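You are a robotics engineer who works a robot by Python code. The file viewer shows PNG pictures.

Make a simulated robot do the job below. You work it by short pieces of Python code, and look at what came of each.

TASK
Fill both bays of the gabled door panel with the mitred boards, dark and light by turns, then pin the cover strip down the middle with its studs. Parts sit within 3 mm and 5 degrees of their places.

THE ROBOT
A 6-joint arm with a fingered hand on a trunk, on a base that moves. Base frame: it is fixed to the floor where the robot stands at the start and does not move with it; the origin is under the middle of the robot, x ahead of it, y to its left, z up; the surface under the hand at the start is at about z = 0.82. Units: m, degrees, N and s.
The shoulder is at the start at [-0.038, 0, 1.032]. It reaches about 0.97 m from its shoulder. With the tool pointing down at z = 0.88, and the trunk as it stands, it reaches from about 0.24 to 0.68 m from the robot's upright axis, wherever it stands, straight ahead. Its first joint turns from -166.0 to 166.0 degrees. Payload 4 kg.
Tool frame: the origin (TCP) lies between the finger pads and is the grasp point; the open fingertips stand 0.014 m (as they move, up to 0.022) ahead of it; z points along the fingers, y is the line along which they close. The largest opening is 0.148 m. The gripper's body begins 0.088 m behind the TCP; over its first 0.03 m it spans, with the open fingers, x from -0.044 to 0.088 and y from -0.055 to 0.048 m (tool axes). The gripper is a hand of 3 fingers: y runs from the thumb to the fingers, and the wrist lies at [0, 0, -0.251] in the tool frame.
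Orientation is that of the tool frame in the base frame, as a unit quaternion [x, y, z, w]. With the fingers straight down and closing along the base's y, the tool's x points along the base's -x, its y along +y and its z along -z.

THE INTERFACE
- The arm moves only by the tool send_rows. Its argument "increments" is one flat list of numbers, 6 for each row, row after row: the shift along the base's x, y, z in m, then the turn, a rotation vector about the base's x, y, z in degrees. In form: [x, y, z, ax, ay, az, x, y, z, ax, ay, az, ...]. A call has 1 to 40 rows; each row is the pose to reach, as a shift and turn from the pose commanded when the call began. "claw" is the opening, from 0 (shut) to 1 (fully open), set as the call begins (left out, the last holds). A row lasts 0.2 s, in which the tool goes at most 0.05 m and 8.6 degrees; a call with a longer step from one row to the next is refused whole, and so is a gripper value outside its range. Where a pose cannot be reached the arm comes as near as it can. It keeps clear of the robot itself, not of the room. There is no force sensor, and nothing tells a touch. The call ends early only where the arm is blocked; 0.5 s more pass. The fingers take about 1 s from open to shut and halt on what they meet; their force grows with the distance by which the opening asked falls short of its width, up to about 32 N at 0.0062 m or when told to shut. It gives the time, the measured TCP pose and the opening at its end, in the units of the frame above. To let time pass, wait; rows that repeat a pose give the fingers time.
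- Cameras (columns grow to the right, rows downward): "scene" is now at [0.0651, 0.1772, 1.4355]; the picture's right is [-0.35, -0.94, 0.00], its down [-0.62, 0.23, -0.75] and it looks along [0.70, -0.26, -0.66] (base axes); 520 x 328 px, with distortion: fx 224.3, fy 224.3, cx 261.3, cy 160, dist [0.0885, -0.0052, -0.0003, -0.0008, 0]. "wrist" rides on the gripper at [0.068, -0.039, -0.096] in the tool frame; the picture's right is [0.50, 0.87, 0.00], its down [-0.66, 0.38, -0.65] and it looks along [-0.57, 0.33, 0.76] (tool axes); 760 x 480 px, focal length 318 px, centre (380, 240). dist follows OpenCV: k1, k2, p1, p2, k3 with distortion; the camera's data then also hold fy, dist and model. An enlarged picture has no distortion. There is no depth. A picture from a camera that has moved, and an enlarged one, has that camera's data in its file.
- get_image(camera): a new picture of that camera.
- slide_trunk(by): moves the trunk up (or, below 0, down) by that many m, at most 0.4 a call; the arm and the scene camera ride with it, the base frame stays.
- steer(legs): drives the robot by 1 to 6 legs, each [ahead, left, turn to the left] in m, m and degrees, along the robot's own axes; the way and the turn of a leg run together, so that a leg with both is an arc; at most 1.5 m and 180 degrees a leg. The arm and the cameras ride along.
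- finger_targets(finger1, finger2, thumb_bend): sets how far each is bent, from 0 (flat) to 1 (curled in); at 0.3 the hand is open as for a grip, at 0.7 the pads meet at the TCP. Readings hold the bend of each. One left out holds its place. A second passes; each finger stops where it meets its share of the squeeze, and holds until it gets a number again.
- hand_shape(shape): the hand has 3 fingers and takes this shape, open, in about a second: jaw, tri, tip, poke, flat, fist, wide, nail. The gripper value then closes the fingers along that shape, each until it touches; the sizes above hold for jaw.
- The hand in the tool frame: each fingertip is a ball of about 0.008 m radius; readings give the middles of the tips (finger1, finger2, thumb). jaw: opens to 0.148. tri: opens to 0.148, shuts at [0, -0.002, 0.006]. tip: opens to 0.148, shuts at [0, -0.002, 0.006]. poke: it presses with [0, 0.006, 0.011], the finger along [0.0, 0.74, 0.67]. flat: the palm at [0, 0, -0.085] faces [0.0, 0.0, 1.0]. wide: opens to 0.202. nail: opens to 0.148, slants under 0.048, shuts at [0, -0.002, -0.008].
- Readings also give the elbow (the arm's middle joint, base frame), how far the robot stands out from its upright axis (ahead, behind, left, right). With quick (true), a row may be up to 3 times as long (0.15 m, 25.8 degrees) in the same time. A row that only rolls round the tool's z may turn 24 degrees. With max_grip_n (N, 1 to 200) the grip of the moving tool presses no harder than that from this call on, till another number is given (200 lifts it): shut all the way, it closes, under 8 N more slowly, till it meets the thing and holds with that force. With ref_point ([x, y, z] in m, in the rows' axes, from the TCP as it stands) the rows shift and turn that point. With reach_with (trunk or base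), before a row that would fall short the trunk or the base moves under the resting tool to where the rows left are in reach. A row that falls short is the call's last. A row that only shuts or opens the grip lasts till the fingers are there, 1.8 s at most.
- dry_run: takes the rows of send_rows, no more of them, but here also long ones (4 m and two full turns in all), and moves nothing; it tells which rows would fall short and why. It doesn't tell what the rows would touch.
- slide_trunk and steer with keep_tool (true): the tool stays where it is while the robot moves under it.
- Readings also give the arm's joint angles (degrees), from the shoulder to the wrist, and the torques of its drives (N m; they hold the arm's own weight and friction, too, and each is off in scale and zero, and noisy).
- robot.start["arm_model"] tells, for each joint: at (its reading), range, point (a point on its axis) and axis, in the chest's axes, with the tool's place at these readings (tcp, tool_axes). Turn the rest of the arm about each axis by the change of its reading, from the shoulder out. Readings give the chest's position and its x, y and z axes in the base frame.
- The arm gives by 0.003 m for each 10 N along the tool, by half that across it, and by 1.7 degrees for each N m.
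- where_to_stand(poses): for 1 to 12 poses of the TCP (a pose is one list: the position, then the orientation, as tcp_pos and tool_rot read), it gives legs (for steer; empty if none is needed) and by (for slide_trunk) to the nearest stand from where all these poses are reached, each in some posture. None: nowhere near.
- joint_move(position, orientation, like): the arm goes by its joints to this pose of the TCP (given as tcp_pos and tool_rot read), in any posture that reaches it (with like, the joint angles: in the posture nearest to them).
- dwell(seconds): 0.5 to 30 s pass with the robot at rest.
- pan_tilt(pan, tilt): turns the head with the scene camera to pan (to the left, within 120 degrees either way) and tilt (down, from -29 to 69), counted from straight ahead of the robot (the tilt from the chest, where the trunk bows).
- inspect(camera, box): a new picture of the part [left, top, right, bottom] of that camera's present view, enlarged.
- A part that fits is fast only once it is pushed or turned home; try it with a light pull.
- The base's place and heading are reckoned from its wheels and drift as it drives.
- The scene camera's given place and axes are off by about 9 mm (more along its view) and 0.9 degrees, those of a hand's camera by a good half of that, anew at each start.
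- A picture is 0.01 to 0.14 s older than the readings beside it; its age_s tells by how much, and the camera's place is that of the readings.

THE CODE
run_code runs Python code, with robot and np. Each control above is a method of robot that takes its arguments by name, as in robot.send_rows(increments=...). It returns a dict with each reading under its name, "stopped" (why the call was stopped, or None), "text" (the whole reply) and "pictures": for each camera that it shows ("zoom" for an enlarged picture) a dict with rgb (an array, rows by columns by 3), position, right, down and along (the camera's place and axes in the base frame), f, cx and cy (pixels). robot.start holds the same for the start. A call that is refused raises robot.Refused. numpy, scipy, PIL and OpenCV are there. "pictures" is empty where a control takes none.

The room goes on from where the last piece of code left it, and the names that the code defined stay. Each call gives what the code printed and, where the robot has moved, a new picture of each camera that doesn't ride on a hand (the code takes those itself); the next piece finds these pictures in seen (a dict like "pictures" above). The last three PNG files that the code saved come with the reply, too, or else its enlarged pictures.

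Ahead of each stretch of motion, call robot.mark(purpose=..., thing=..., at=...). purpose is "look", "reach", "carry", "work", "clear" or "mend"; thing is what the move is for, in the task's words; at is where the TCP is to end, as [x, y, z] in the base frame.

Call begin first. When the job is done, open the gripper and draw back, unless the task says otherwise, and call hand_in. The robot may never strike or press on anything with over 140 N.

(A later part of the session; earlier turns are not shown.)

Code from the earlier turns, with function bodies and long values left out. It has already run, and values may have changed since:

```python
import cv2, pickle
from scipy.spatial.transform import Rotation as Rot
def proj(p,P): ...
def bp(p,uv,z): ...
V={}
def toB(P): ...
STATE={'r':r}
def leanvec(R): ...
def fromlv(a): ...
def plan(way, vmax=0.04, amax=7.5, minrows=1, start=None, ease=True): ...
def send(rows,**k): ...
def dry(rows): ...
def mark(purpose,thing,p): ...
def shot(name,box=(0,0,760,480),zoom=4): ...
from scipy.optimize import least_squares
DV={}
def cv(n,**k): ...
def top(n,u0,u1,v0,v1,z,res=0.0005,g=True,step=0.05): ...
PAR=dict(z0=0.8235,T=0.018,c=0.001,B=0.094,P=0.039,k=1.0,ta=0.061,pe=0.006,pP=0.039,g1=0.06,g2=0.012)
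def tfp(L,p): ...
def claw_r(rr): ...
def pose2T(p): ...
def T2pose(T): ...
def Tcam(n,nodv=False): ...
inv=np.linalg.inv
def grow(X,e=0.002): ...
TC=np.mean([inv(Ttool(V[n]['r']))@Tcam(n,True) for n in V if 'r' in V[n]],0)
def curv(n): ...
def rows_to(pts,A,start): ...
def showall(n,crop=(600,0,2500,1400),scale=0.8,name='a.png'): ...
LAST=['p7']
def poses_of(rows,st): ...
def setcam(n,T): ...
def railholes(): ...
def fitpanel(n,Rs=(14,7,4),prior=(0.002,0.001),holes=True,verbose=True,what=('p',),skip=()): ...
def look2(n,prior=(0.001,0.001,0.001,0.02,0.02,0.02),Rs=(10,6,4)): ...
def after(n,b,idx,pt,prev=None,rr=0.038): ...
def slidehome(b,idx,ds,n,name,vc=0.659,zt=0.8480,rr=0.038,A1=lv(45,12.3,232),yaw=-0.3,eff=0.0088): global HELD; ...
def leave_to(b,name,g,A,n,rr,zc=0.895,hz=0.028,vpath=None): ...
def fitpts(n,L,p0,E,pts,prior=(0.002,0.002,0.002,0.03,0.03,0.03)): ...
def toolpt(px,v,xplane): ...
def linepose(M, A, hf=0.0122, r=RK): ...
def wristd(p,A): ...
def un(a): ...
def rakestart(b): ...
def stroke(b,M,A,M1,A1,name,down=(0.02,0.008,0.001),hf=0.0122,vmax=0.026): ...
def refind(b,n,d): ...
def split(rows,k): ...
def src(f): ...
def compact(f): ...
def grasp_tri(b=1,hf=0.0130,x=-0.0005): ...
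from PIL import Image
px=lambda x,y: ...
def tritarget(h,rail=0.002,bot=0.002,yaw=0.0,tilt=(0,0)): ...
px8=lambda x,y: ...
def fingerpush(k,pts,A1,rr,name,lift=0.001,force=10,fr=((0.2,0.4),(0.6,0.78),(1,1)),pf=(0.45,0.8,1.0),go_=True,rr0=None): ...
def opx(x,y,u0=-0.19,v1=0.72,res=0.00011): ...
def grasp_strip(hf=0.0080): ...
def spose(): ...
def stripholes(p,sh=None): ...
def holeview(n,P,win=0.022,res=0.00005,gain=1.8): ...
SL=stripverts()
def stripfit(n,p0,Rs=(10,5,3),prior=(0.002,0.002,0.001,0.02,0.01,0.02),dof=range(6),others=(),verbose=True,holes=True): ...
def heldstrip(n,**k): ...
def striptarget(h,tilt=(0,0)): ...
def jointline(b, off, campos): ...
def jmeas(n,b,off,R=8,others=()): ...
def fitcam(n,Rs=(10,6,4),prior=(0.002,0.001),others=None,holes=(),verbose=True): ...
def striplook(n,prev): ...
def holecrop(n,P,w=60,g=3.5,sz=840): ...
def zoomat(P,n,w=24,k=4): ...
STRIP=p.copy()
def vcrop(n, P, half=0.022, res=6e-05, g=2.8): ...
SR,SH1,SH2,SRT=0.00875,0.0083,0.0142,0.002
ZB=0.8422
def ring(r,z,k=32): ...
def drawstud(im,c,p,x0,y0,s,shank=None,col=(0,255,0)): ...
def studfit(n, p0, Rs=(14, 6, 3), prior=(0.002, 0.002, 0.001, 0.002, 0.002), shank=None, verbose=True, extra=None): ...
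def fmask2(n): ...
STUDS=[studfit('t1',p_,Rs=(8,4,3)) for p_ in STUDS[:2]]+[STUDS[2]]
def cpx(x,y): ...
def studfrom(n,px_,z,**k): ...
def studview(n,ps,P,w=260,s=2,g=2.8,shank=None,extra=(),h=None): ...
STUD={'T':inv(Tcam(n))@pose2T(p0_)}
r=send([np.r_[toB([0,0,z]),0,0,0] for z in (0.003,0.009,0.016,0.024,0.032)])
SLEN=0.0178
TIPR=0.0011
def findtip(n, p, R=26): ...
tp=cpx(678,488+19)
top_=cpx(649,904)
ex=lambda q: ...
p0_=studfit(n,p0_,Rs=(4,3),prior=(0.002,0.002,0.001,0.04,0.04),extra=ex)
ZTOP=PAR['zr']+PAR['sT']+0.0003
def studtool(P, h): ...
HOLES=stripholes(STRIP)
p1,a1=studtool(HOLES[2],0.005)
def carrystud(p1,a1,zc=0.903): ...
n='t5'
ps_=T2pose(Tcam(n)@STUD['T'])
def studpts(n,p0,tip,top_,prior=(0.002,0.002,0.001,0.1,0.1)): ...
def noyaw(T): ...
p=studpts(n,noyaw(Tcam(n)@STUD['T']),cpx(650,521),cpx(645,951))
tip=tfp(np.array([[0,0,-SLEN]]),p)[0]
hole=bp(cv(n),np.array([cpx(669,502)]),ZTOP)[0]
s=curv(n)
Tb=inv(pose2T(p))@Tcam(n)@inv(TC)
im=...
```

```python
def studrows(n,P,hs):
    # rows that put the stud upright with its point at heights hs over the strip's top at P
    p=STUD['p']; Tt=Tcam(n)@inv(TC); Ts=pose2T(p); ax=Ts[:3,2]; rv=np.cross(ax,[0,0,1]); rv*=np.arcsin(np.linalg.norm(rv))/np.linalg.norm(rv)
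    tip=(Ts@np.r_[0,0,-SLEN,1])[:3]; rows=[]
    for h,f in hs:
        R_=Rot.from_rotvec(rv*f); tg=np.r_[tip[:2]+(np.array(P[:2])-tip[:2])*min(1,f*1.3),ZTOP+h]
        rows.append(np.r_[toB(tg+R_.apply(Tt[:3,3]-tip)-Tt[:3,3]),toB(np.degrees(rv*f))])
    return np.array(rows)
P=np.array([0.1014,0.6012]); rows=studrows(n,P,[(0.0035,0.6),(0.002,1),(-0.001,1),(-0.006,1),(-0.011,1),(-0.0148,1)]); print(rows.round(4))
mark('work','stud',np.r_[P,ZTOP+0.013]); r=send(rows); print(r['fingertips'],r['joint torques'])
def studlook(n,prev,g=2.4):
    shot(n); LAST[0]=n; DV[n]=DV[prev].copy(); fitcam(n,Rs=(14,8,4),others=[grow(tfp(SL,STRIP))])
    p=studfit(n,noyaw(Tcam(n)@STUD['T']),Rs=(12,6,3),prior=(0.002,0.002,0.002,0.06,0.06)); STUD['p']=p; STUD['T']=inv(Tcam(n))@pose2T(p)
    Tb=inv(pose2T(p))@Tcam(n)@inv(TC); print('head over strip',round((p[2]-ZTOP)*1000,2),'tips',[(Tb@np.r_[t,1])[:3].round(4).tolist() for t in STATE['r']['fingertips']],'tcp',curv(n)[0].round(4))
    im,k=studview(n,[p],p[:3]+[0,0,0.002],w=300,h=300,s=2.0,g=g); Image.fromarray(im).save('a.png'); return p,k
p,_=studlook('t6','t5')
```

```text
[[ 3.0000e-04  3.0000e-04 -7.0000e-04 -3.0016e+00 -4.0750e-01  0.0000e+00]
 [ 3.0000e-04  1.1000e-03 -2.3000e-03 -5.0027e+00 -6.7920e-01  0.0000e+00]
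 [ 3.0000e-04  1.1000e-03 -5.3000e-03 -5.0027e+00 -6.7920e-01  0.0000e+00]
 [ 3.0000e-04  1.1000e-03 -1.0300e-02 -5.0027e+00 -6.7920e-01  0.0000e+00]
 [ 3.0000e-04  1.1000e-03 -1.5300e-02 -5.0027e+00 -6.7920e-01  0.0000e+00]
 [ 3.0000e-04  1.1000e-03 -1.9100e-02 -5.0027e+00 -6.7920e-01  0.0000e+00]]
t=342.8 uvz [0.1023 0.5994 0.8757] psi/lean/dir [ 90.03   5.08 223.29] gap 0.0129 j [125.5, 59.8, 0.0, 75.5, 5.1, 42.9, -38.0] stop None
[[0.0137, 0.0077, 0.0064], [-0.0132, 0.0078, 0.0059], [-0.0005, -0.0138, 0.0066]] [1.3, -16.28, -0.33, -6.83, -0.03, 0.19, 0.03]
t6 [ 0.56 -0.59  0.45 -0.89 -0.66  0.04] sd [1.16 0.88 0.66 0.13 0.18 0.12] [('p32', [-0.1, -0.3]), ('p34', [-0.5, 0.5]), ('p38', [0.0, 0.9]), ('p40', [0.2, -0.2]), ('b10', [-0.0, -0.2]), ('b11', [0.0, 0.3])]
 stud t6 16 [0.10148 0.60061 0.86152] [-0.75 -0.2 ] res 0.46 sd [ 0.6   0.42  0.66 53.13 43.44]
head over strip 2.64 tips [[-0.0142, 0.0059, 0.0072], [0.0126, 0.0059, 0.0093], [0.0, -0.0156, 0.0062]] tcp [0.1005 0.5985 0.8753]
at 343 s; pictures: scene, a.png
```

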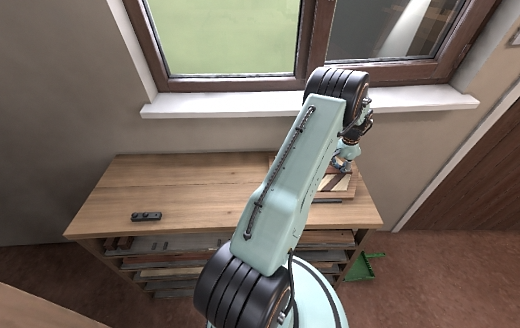

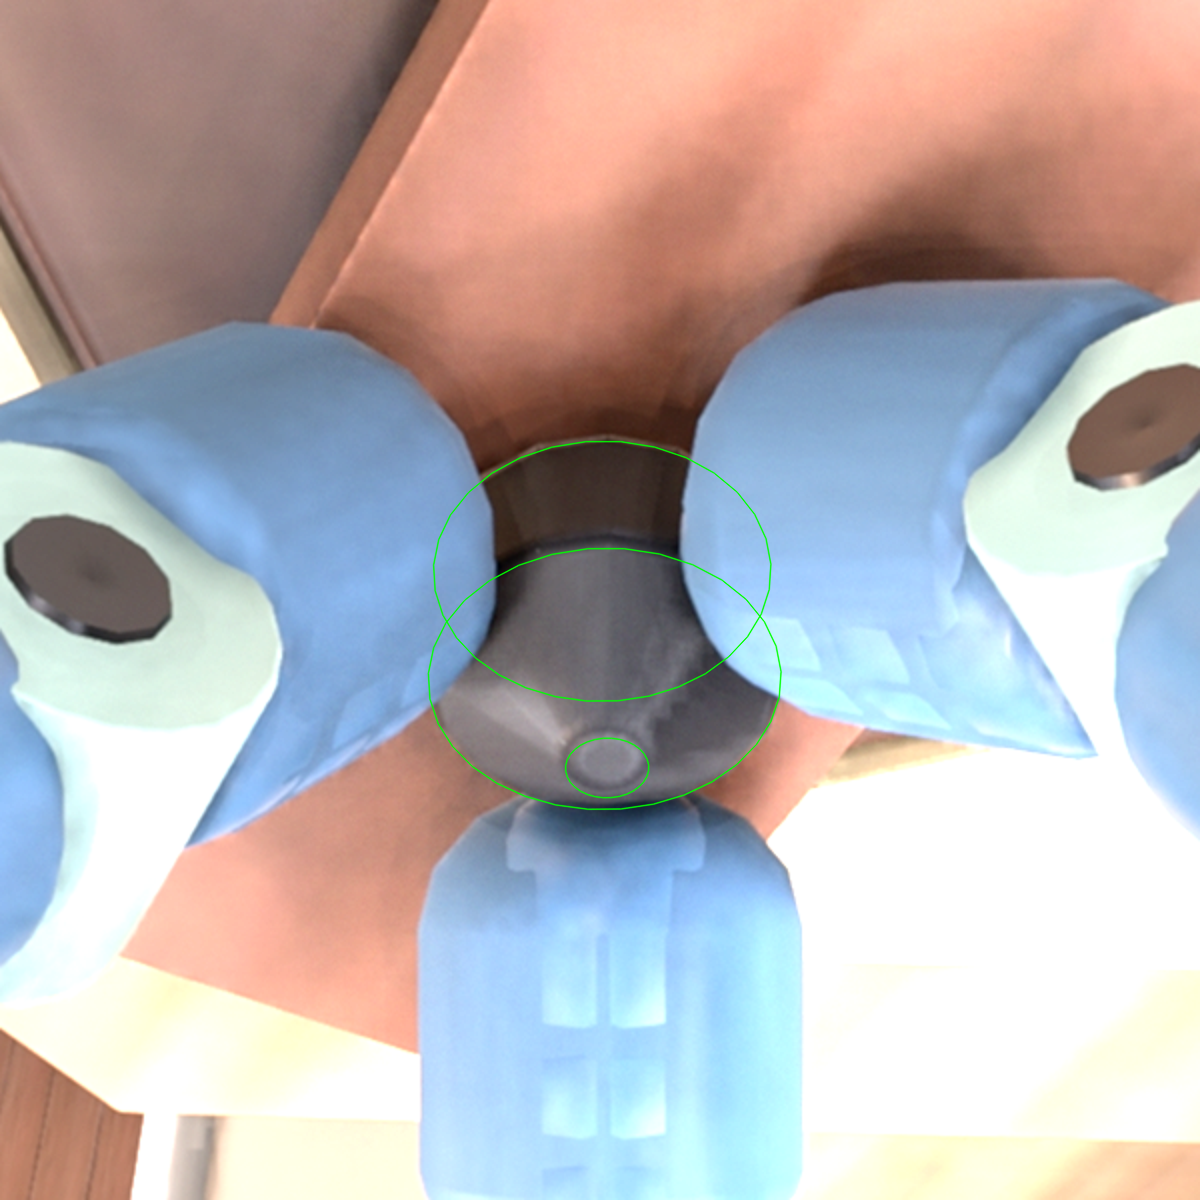

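```python
r=send([np.r_[toB([0,0.0003,z]),0,0,0] for z in (-0.0015,-0.003,-0.0045,-0.0055)],claw=0.0,max_grip_n=12); print(r['fingertips'],r['joint torques'])
p,_=studlook('t7','t6')
```

```text
t=344.1 uvz [0.1018 0.5994 0.873 ] psi/lean/dir [ 90.03   5.23 222.78] gap 0.0136 j [125.4, 60.2, 0.0, 75.2, 5.0, 42.8, -37.8] stop None
[[0.0117, 0.0059, 0.0062], [-0.0126, 0.0062, 0.0049], [-0.0001, -0.0134, 0.0048]] [1.05, -13.36, -0.4, -4.28, 0.06, 0.04, 0.05]
t7 [ 1.61  1.95 -0.41  0.65 -0.01  0.64] sd [1.17 1.33 0.81 0.14 0.17 0.25] [('p34', [-0.2, 0.6]), ('p38', [-0.2, 1.5]), ('p40', [-0.3, -0.4]), ('b10', [-0.1, -0.1]), ('b11', [-0.1, 0.4])]
 stud t7 11 [0.10188 0.60127 0.85987] [-0.99  0.15] res 0.56 sd [ 0.78  0.47  0.87 55.94 49.01]
head over strip 0.98 tips [[-0.0127, 0.0043, 0.0071], [0.0115, 0.0044, 0.0101], [-0.0009, -0.0151, 0.0078]] tcp [0.1005 0.5994 0.8735]
at 344 s; pictures: scene, a.png
```

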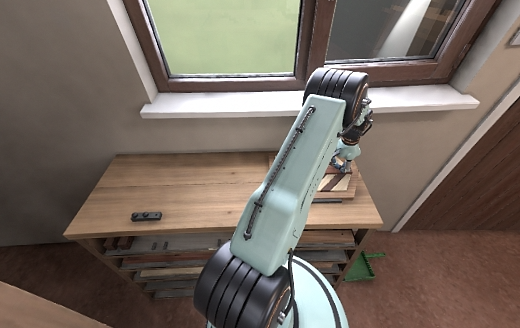

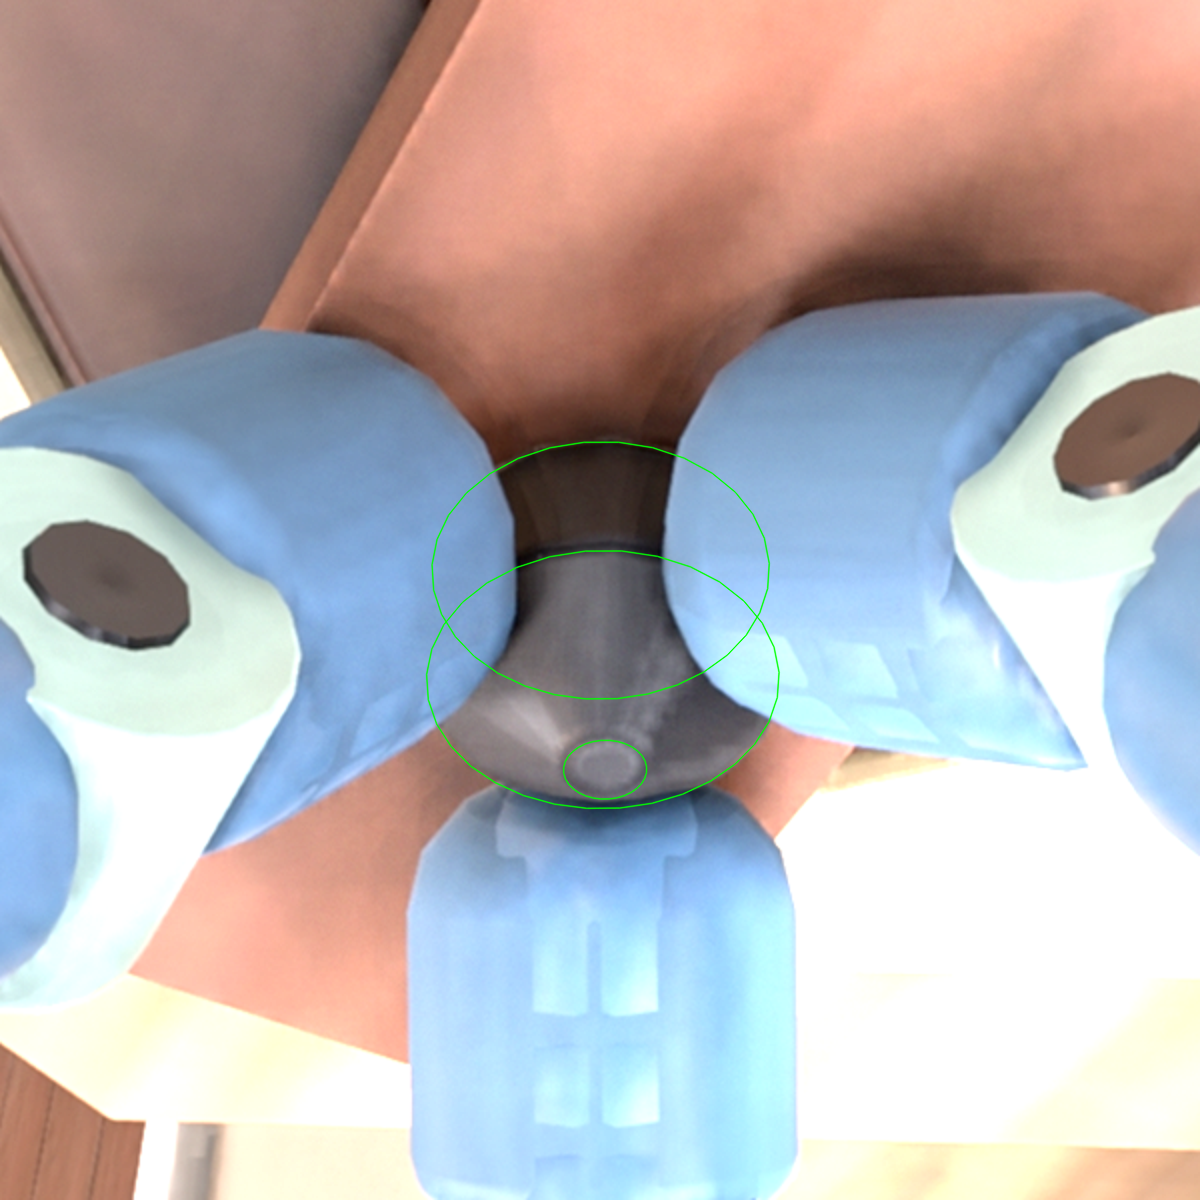

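```python
r=send([np.r_[toB([0,0,z]),0,0,0] for z in (0.002,0.0035,0.005,0.0065)],claw=0.0,max_grip_n=2.5); print(r['fingertips'],r['joint torques'])
p,_=studlook('t8','t7')
```

```text
t=345.2 uvz [0.1003 0.6007 0.8755] psi/lean/dir [ 90.03   5.02 224.45] gap 0.0126 j [125.5, 59.8, 0.0, 75.4, 5.0, 43.1, -37.9] stop None
[[0.0131, 0.0071, 0.0063], [-0.0139, 0.0069, 0.0047], [-0.0003, -0.0136, 0.0064]] [1.37, -17.47, -0.25, -6.8, 0.03, -0.06, 0.0]
t8 [ 0.47 -0.29 -0.42  0.8  -0.31  1.05] sd [1.19 1.25 0.82 0.14 0.18 0.24] [('p34', [-0.5, 0.3]), ('p38', [-0.4, 0.5]), ('p40', [0.2, -0.3]), ('b10', [0.3, -0.2]), ('b11', [0.2, 0.0])]
 stud t8 14 [0.10138 0.60106 0.86051] [-2.43  0.75] res 0.53 sd [ 0.76  0.5   0.88 51.77 46.71]
head over strip 1.62 tips [[-0.0138, 0.0052, 0.0085], [0.013, 0.0048, 0.0121], [-0.0004, -0.0154, 0.0072]] tcp [0.1004 0.5992 0.8756]
at 345 s; pictures: scene, a.png
```

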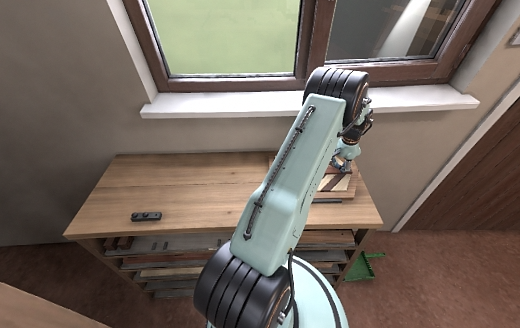

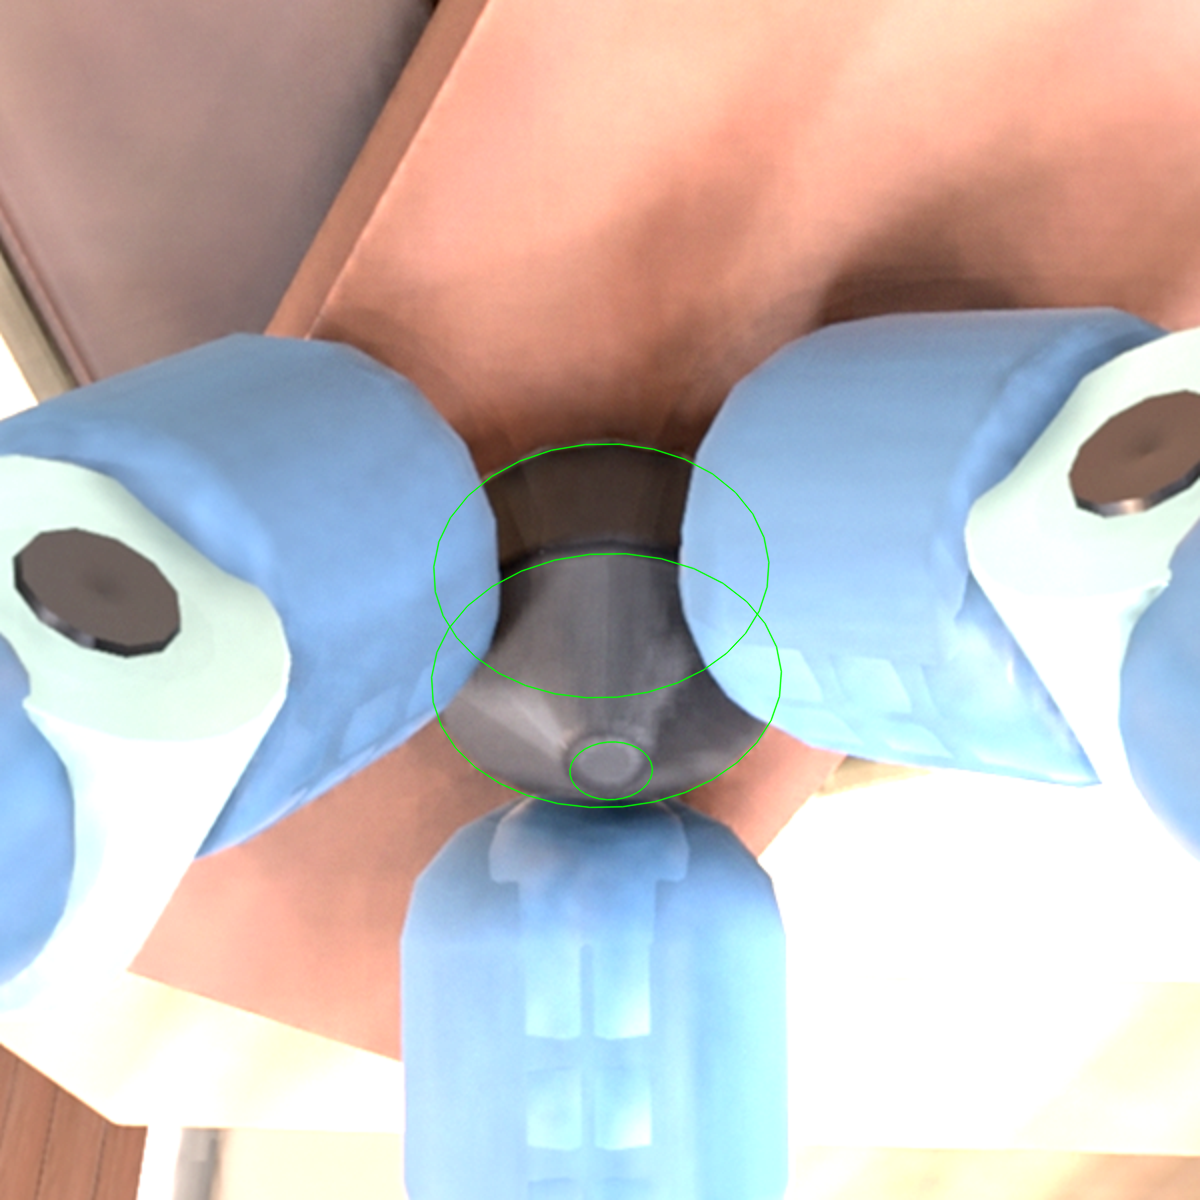

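```python
def topflat(n,P,w=45,show=None):
    # centre of the small flat on the head, from its dark outline ring, in an orthophoto at its height
    res=0.00005; o=top(n,P[0]-0.005,P[0]+0.005,P[1]-0.005,P[1]+0.005,P[2],res,False).astype(float); return o
ims=[]
for n_ in ('t6','t7','t8'):
    P=np.r_[0.1014,0.6011,ZTOP+SH2]; o=top(n_,P[0]-0.012,P[0]+0.012,P[1]-0.012,P[1]+0.012,P[2],0.00004,False).astype(float); o=np.clip(255*(o/255*3.2)**0.9,0,255).astype(np.uint8).copy()
    cv2.circle(o,(300,300),int(0.002/0.00004),(0,255,0),1,cv2.LINE_AA); ims.append(o)
Image.fromarray(np.hstack(ims)).save('a.png')
```

```text
at 345 s; pictures: a.png
```

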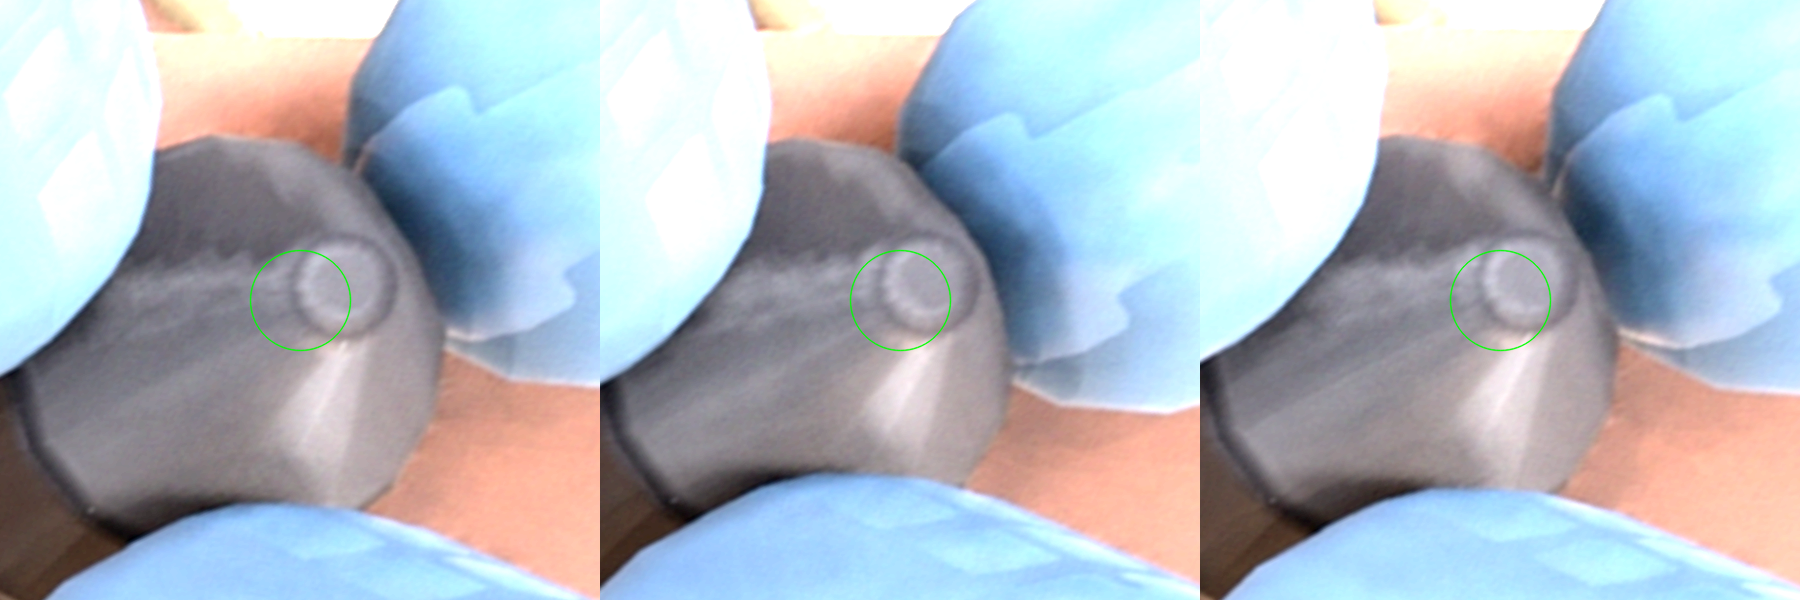

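```python
st=curv('t8'); a0=leanvec(st[1]); A=np.array([90.,0,0]); PZ=0.8599+SH2+0.0031+0.006
tg=np.array([0.1013,0.6013,PZ+0.0025]); rows=[rows_to([st[0]+(tg-st[0])*np.array([fa,fa,f])],a0+(A-a0)*fa,st)[0] for f,fa in ((0.4,0.3),(0.8,0.75),(1,1))]
mark('work','stud',tg-[0,0,0.003]); r=send(rows,claw=0.0,max_grip_n=2.5); print(r['fingertips'],r['joint torques'])
r=send([[0]*6],claw=0.0,max_grip_n=30); print(r['fingertips'],r['joint torques'])
n='t9'; shot(n); LAST[0]=n; DV[n]=DV['t8'].copy(); fitcam(n,Rs=(14,8,4),others=[grow(tfp(SL,STRIP))]); s=curv(n); print(s[0],leanvec(s[1]))
P0=np.array([0.1013,0.6015,0.8599,0,0,0]); im,k=studview(n,[P0],P0[:3]+[0,0,0.006],w=300,h=300,s=2.0,g=2.4); Image.fromarray(im).save('a.png')
```

```text
t=346.3 uvz [0.1026 0.6011 0.8875] psi/lean/dir [ 89.99   0.51 188.14] gap 0.0018 j [125.8, 62.2, 0.0, 68.1, 5.2, 52.9, -38.0] stop None
[[0.0079, 0.0045, 0.0064], [-0.0085, 0.0051, 0.0054], [0.0, -0.0095, 0.0054]] [1.42, -17.05, -0.18, -7.27, 0.02, -0.1, -0.02]
t=346.9 uvz [0.1027 0.6012 0.8874] psi/lean/dir [ 89.99   0.51 188.14] gap 0.0 j [125.8, 62.2, 0.0, 68.1, 5.2, 52.8, -38.0] stop None
[[0.0053, 0.004, 0.0056], [-0.0051, 0.0039, 0.0061], [-0.0002, -0.005, 0.0061]] [1.47, -17.39, -0.44, -7.42, 0.03, -0.03, 0.01]
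t9 [ 0.53 -1.66 -0.7  -0.12  0.27 -0.89] sd [1.21 0.85 0.74 0.16 0.2  0.11] [('p32', [-0.0, -0.2]), ('p34', [-0.4, 0.3]), ('p38', [-0.2, 0.2]), ('p40', [0.0, -0.2]), ('b10', [0.1, 0.1]), ('b11', [0.3, 0.1])]
[0.10137281 0.60137368 0.88672869] [ 9.00898463e+01 -4.50228842e-01  4.08745290e-02]
at 347 s; pictures: scene, a.png
```

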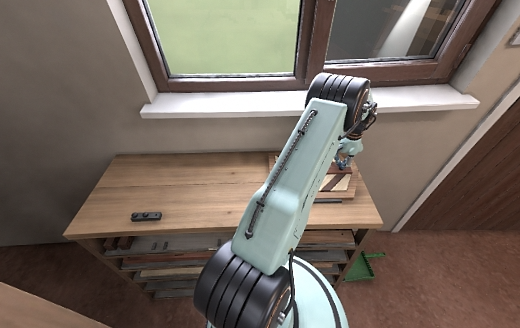

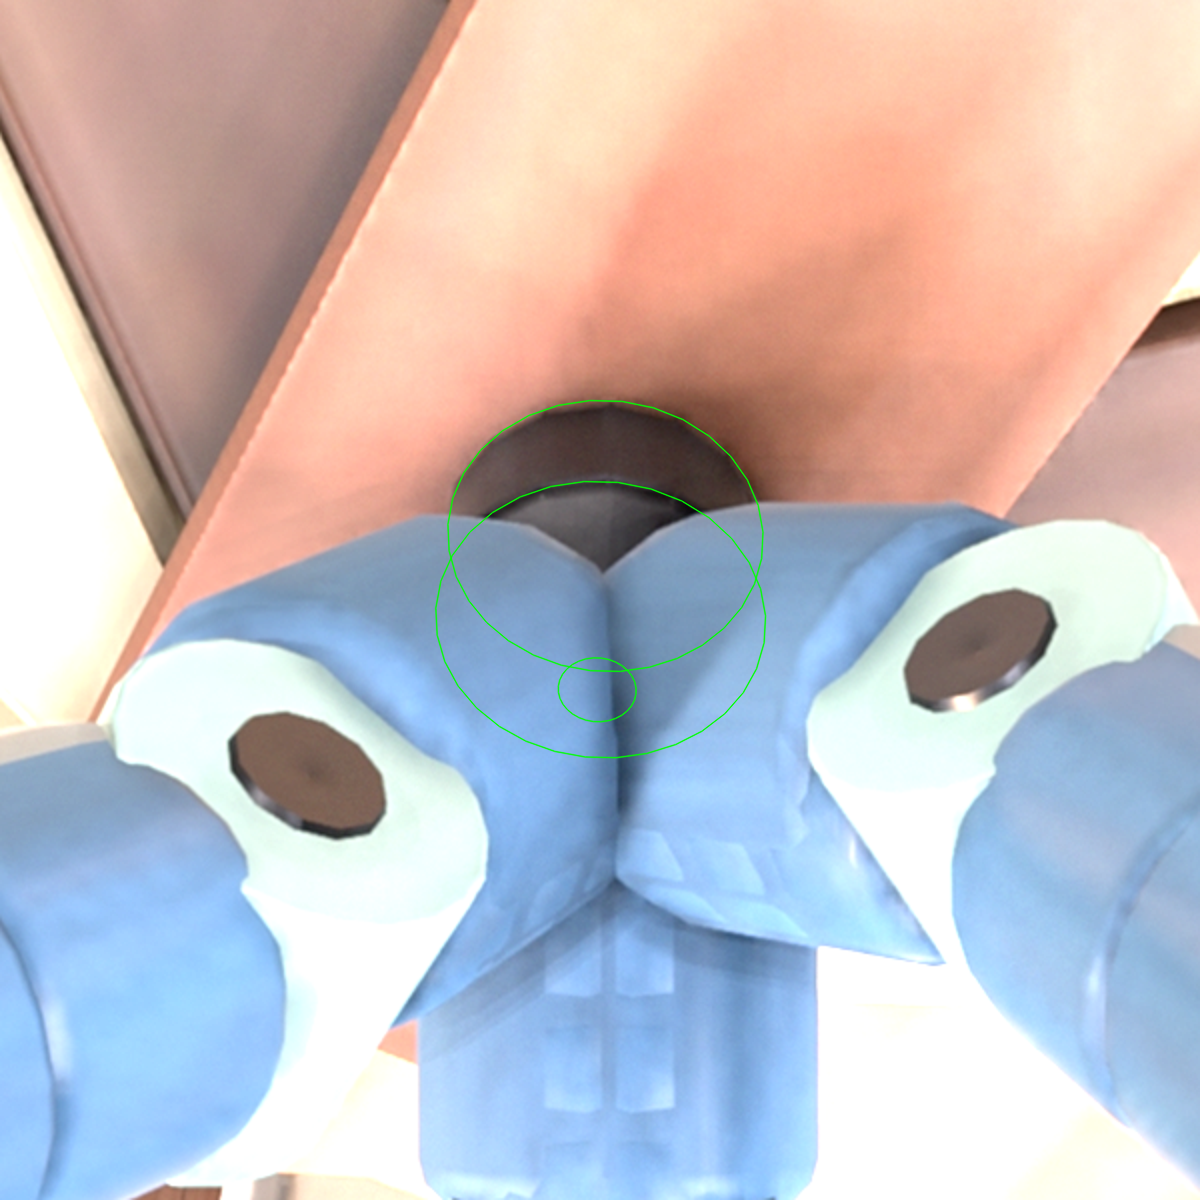

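```python
r=send([np.r_[toB([0,0,z]),0,0,0] for z in (-0.003,-0.006,-0.0085,-0.010)]); print(r['fingertips'],r['joint torques'])
n='t10'; shot(n); LAST[0]=n; DV[n]=DV['t9'].copy(); fitcam(n,Rs=(20,8,4),prior=(0.004,0.002),others=[grow(tfp(SL,STRIP))]); s=curv(n); print(s[0],leanvec(s[1]))
def baseview(n,P,z=0.8597,win=0.014,res=0.00004,g=2.6):
    o=top(n,P[0]-win,P[0]+win,P[1]-win,P[1]+win,z,res,False).astype(float); o=np.clip(255*(o/255*g)**0.9,0,255).astype(np.uint8).copy(); c0=int(win/res)
    cv2.circle(o,(c0,c0),int(SR/res),(0,255,0),1,cv2.LINE_AA); return o
Image.fromarray(np.hstack([baseview(k,[0.1013,0.6015]) for k in ('t9','t10')])).save('a.png')
```

```text
t=348.2 uvz [0.1007 0.6021 0.8835] psi/lean/dir [ 90.14   0.23 161.65] gap 0.0 j [125.8, 62.9, 0.0, 67.3, 5.3, 53.2, -38.1] stop None
[[0.0066, 0.0044, 0.0058], [-0.0056, 0.0057, 0.0069], [-0.0002, -0.005, 0.0061]] [0.95, -10.15, -0.15, -2.38, 0.05, -0.67, -0.03]
t10 [-1.04 -1.26 -0.98 -0.46  0.87 -0.13] sd [1.47 0.92 0.77 0.16 0.24 0.11] [('p32', [0.1, -0.1]), ('p34', [-0.4, 0.5]), ('p38', [-0.2, 0.0]), ('p40', [0.2, -0.5]), ('b10', [0.1, -0.0]), ('b11', [0.1, -0.0])]
[0.10120484 0.60158946 0.88406924] [90.12435049 -0.3298132   0.09149184]
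at 348 s; pictures: scene, a.png
```

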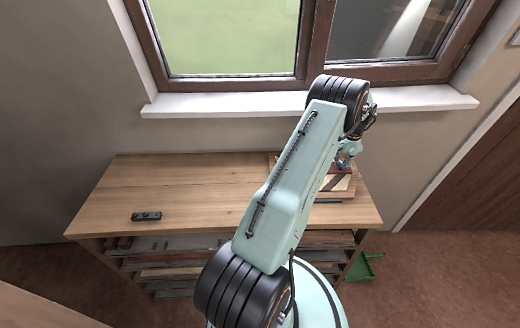

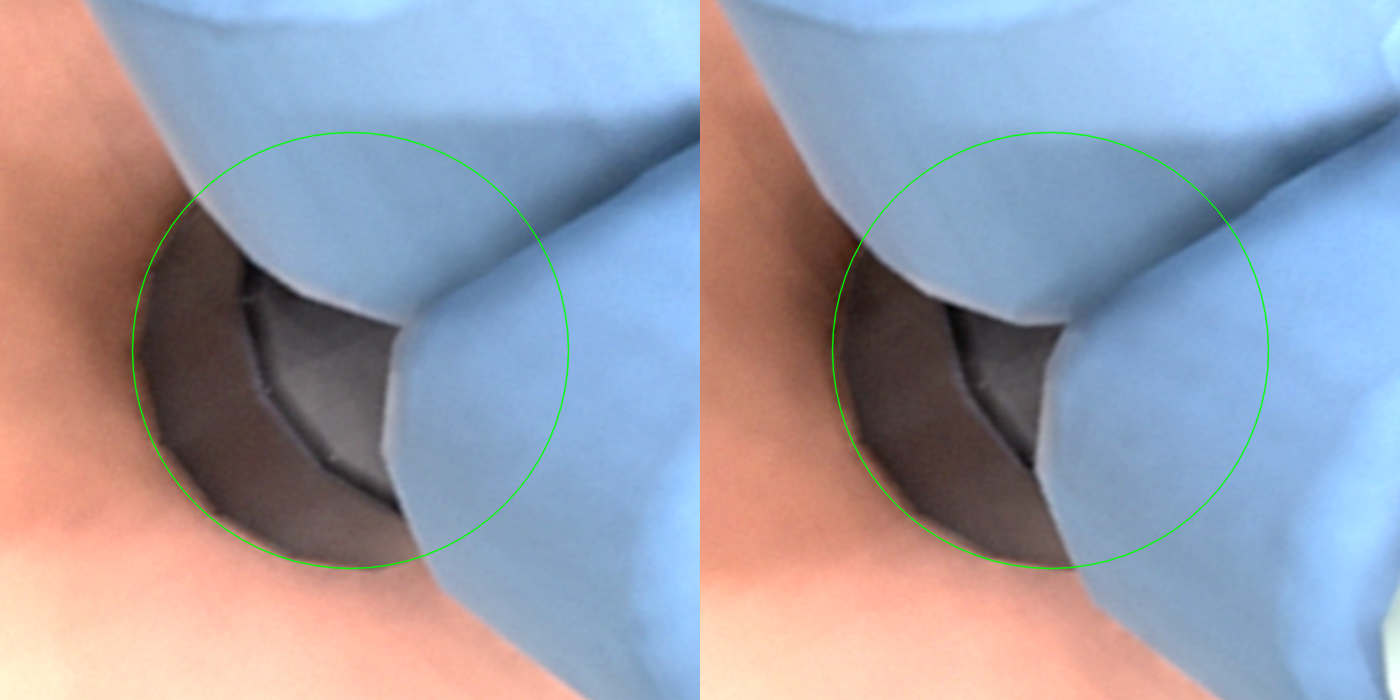

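```python
r=send([np.r_[toB([0,0,z]),0,0,0] for z in (0.005,0.0085)])
ZH=0.8597; dz=ZH+0.0128-(0.8867-0.010+0.0085)
r=send([np.r_[toB([0,0,dz*f]),0,0,0] for f in (0.0,0.35,0.8,1.0)],claw=claw_r(0.0195),max_grip_n=10); print(r['fingertips'],r['joint torques'])
r=send([[0]*6],claw=0.0,max_grip_n=3); print(r['fingertips'],r['joint torques'])
def headlook(n,prev,P):
    shot(n); LAST[0]=n; DV[n]=DV[prev].copy(); fitcam(n,Rs=(20,8,4),prior=(0.004,0.002),others=[grow(tfp(SL,STRIP))]); s=curv(n); Tt=Tcam(n)@inv(TC)
    print('tcp',s[0].round(4),leanvec(s[1]).round(2),'tips',[(((Tt@np.r_[t,1])[:3]-np.r_[P[:2],ZH])*1000).round(1).tolist() for t in STATE['r']['fingertips']])
def tipview(n,P,g=3.0,win=0.014):
    o=top(n,P[0]-win,P[0]+win,P[1]-win,P[1]+win,ZH+SH2,0.00004,False).astype(float); o=np.clip(255*(o/255*g)**0.9,0,255).astype(np.uint8).copy(); c0=int(win/0.00004)
    cv2.circle(o,(c0,c0),int(0.002/0.00004),(0,255,0),1,cv2.LINE_AA); return o
RH=railholes(); headlook('t11','t10',RH[2])
r=send([np.r_[toB([0,0,z]),0,0,0] for z in (0.002,0.004,0.0055)]); print(r['fingertips'],r['joint torques'])
headlook('t12','t11',RH[2])
Image.fromarray(np.hstack([tipview(k,RH[2]) for k in ('t11','t12')])).save('a.png')
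```

```text
t=349.1 uvz [0.1015 0.6028 0.886 ] psi/lean/dir [ 90.14   0.16 116.65] gap 0.0 j [125.8, 62.6, 0.0, 67.5, 5.3, 53.4, -38.1] stop None
t=351.0 uvz [0.1027 0.6022 0.8735] psi/lean/dir [ 90.14   0.16 116.65] gap 0.0236 j [125.7, 63.8, 0.0, 67.2, 5.4, 52.5, -38.2] stop None
[[0.0165, 0.0093, 0.0056], [-0.0163, 0.0086, 0.0063], [0.0, -0.0199, 0.0059]] [2.0, -16.46, -0.29, -6.88, 0.05, 0.05, -0.03]
t=351.9 uvz [0.1014 0.602  0.8721] psi/lean/dir [ 90.14   0.41 105.34] gap 0.0175 j [125.8, 63.9, 0.0, 67.2, 5.4, 52.5, -38.2] stop None
[[0.0136, 0.0079, 0.005], [-0.0128, 0.0083, 0.0057], [0.0008, -0.0161, 0.0056]] [1.35, -16.71, -0.26, -7.49, -0.03, -0.04, 0.05]
t11 [ 2.13  0.45  0.15 -0.02 -1.14  0.24] sd [1.34 0.87 0.74 0.14 0.21 0.1 ] [('p32', [0.1, -0.3]), ('p34', [-0.5, 0.6]), ('p38', [0.1, 1.2]), ('p40', [0.3, -0.1]), ('b10', [-0.0, -0.1]), ('b11', [-0.0, 0.4])]
tcp [0.1014 0.6014 0.8725] [9.013e+01 4.000e-02 2.600e-01] tips [[-13.5, 7.7, 7.8], [12.9, 8.2, 7.1], [-0.7, -16.3, 7.3]]
t=352.7 uvz [0.1013 0.6019 0.8774] psi/lean/dir [90.14  0.26 98.21] gap 0.016 j [125.8, 63.3, 0.0, 67.4, 5.4, 52.8, -38.2] stop None
[[0.0105, 0.0062, 0.004], [-0.0101, 0.0062, 0.0045], [-0.0004, -0.0132, 0.0047]] [1.67, -17.07, -0.25, -7.1, 0.01, 0.21, 0.01]
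t12 [ 0.91  1.59  0.2  -0.02 -0.19  0.2 ] sd [1.36 0.9  0.73 0.15 0.21 0.11] [('p32', [0.1, -0.3]), ('p34', [-0.5, 0.7]), ('p38', [0.1, 1.2]), ('p40', [0.3, -0.2]), ('b10', [-0.1, -0.2]), ('b11', [-0.0, 0.3])]
tcp [0.1012 0.6011 0.8777] [9.013e+01 1.000e-02 2.400e-01] tips [[-10.6, 5.8, 14.0], [10.0, 5.8, 13.5], [0.3, -13.6, 13.4]]
at 353 s; pictures: scene, a.png
```

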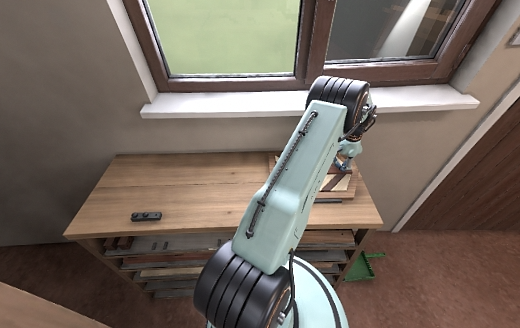

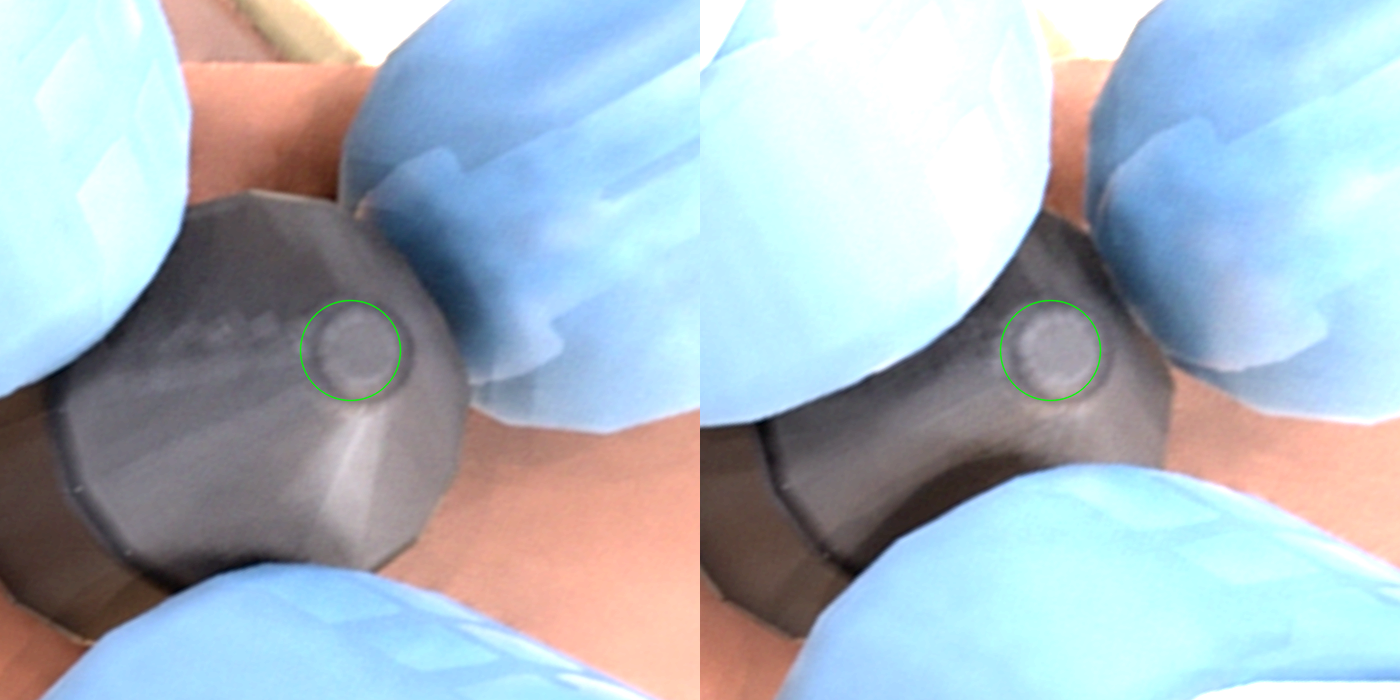

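```python
def tostud(k,n,rr=0.022):
    st=curv(LAST[0]); p0=st[0]; a0=leanvec(st[1]); A=np.array([90.,0,0]); hov=np.r_[STUDS[k][:2],0.876]; e=hov-p0; e[2]=0; e/=np.linalg.norm(e)
    way=[(np.r_[p0[:2],0.891],a0),(np.r_[(p0+e*0.035)[:2],0.899],A),(np.r_[(hov-e*0.04)[:2],0.890],A),(hov,A)]
    rows=plan(way,start=st); dr=dry(rows); assert dr['text'].startswith('every'),dr['text']
    print([x[0].round(3).tolist() for x in poses_of(rows,st)][:3])
    mark('reach','stud',np.r_[hov[:2],0.8545]); r=send(rows,claw=claw_r(rr),max_grip_n=5); print(r['fingertips'])
    shot(n,box=(150,0,610,360)); LAST[0]=n; DV[n]=DV['t1'].copy()
    p=studfit(n,STUDS[k],Rs=(24,10,4,3),prior=(0.003,0.003,0.0006,0.002,0.002)); s=curv(n); print('tool minus stud',((s[0]-p[:3])*1000).round(2),leanvec(s[1]))
    im,_=studview(n,[p],p[:3]+[0,0,0.005],w=400,h=380,s=1.4); Image.fromarray(im).save('a.png'); return p
STUDS[1][2]=ZB; STUDS[2][2]=ZB
ps1=tostud(1,'u1')
```

```text
22 rows: every row is in reach
[[0.097, 0.6, 0.895], [0.06, 0.591, 0.899], [0.022, 0.582, 0.899]]
t=357.7 uvz [-0.6527  0.4207  0.8756] psi/lean/dir [ 89.99   0.23 161.58] gap 0.0265 j [42.5, 41.2, 0.0, 100.7, 6.5, 34.4, 43.2] stop None
[[0.0195, 0.01, 0.0069], [-0.0188, 0.0106, 0.0058], [-0.0004, -0.0222, 0.0062]]
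 stud u1 60 [-0.6513   0.42052  0.84243] [-0.01  0.  ] res 0.41 sd [0.2  0.11 0.35 1.99 2.  ]
tool minus stud [-1.9  -1.03 33.12] [ 9.00801765e+01 -1.25738128e-01  8.95839028e-02]
at 358 s; pictures: scene, a.png
```

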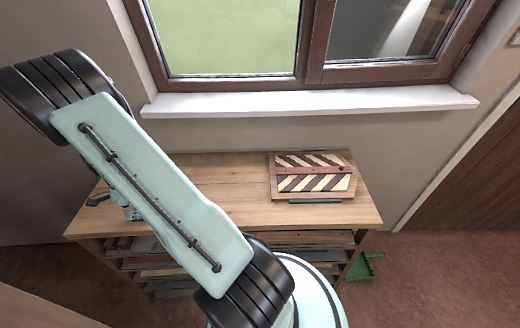

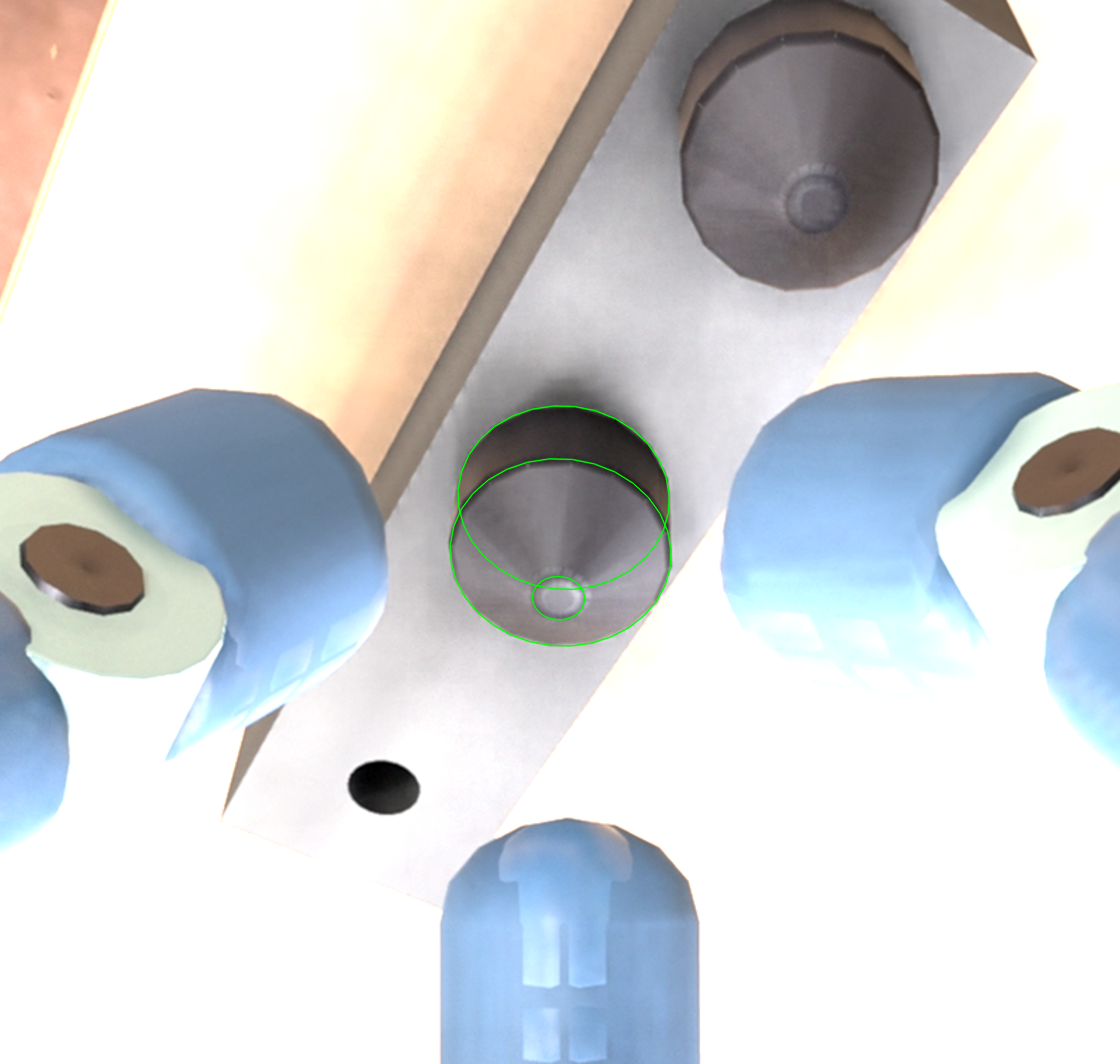

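```python
def downstud(p,n,prev,hz=0.0128):
    st=curv(prev); g=np.r_[p[:2],p[2]+hz]; A=np.array([90.,0,0])
    r=send(rows_to([g+[0,0,0.012],g+[0,0,0.004],g+[0,0,0.001],g],A,st)); print(r['fingertips'],r['joint torques'])
    shot(n,box=(190,0,570,330)); LAST[0]=n; DV[n]=DV[prev].copy()
    q=studfit(n,p,Rs=(20,8,4,3),prior=(0.003,0.003,0.003,0.002,0.002)); s=curv(n); print('tool minus stud',((s[0]-q[:3])*1000).round(2),leanvec(s[1]))
    im,_=studview(n,[q],q[:3]+[0,0,0.005],w=400,h=380,s=1.4); Image.fromarray(im).save('a.png'); return q,s[0]-q[:3]
q,e=downstud(ps1,'u2','u1')
```

```text
t=358.6 uvz [-0.6487  0.4227  0.8553] psi/lean/dir [8.9520e+01 1.1000e-01 1.6134e+02] gap 0.0265 j [42.8, 43.4, 0.0, 100.7, 7.0, 32.2, 42.9] stop None
[[0.0195, 0.01, 0.0069], [-0.0188, 0.0106, 0.0058], [-0.0004, -0.0222, 0.0062]] [1.04, -14.94, -0.42, -5.17, 0.08, -0.09, -0.03]
 stud u2 52 [-0.65292  0.42059  0.8422 ] [-0.01 -0.  ] res 0.5 sd [0.26 0.13 0.47 1.99 2.  ]
tool minus stud [ 1.5   1.18 13.51] [ 8.95958803e+01 -1.75548471e-01  8.39791073e-02]
at 359 s; pictures: scene, a.png
```

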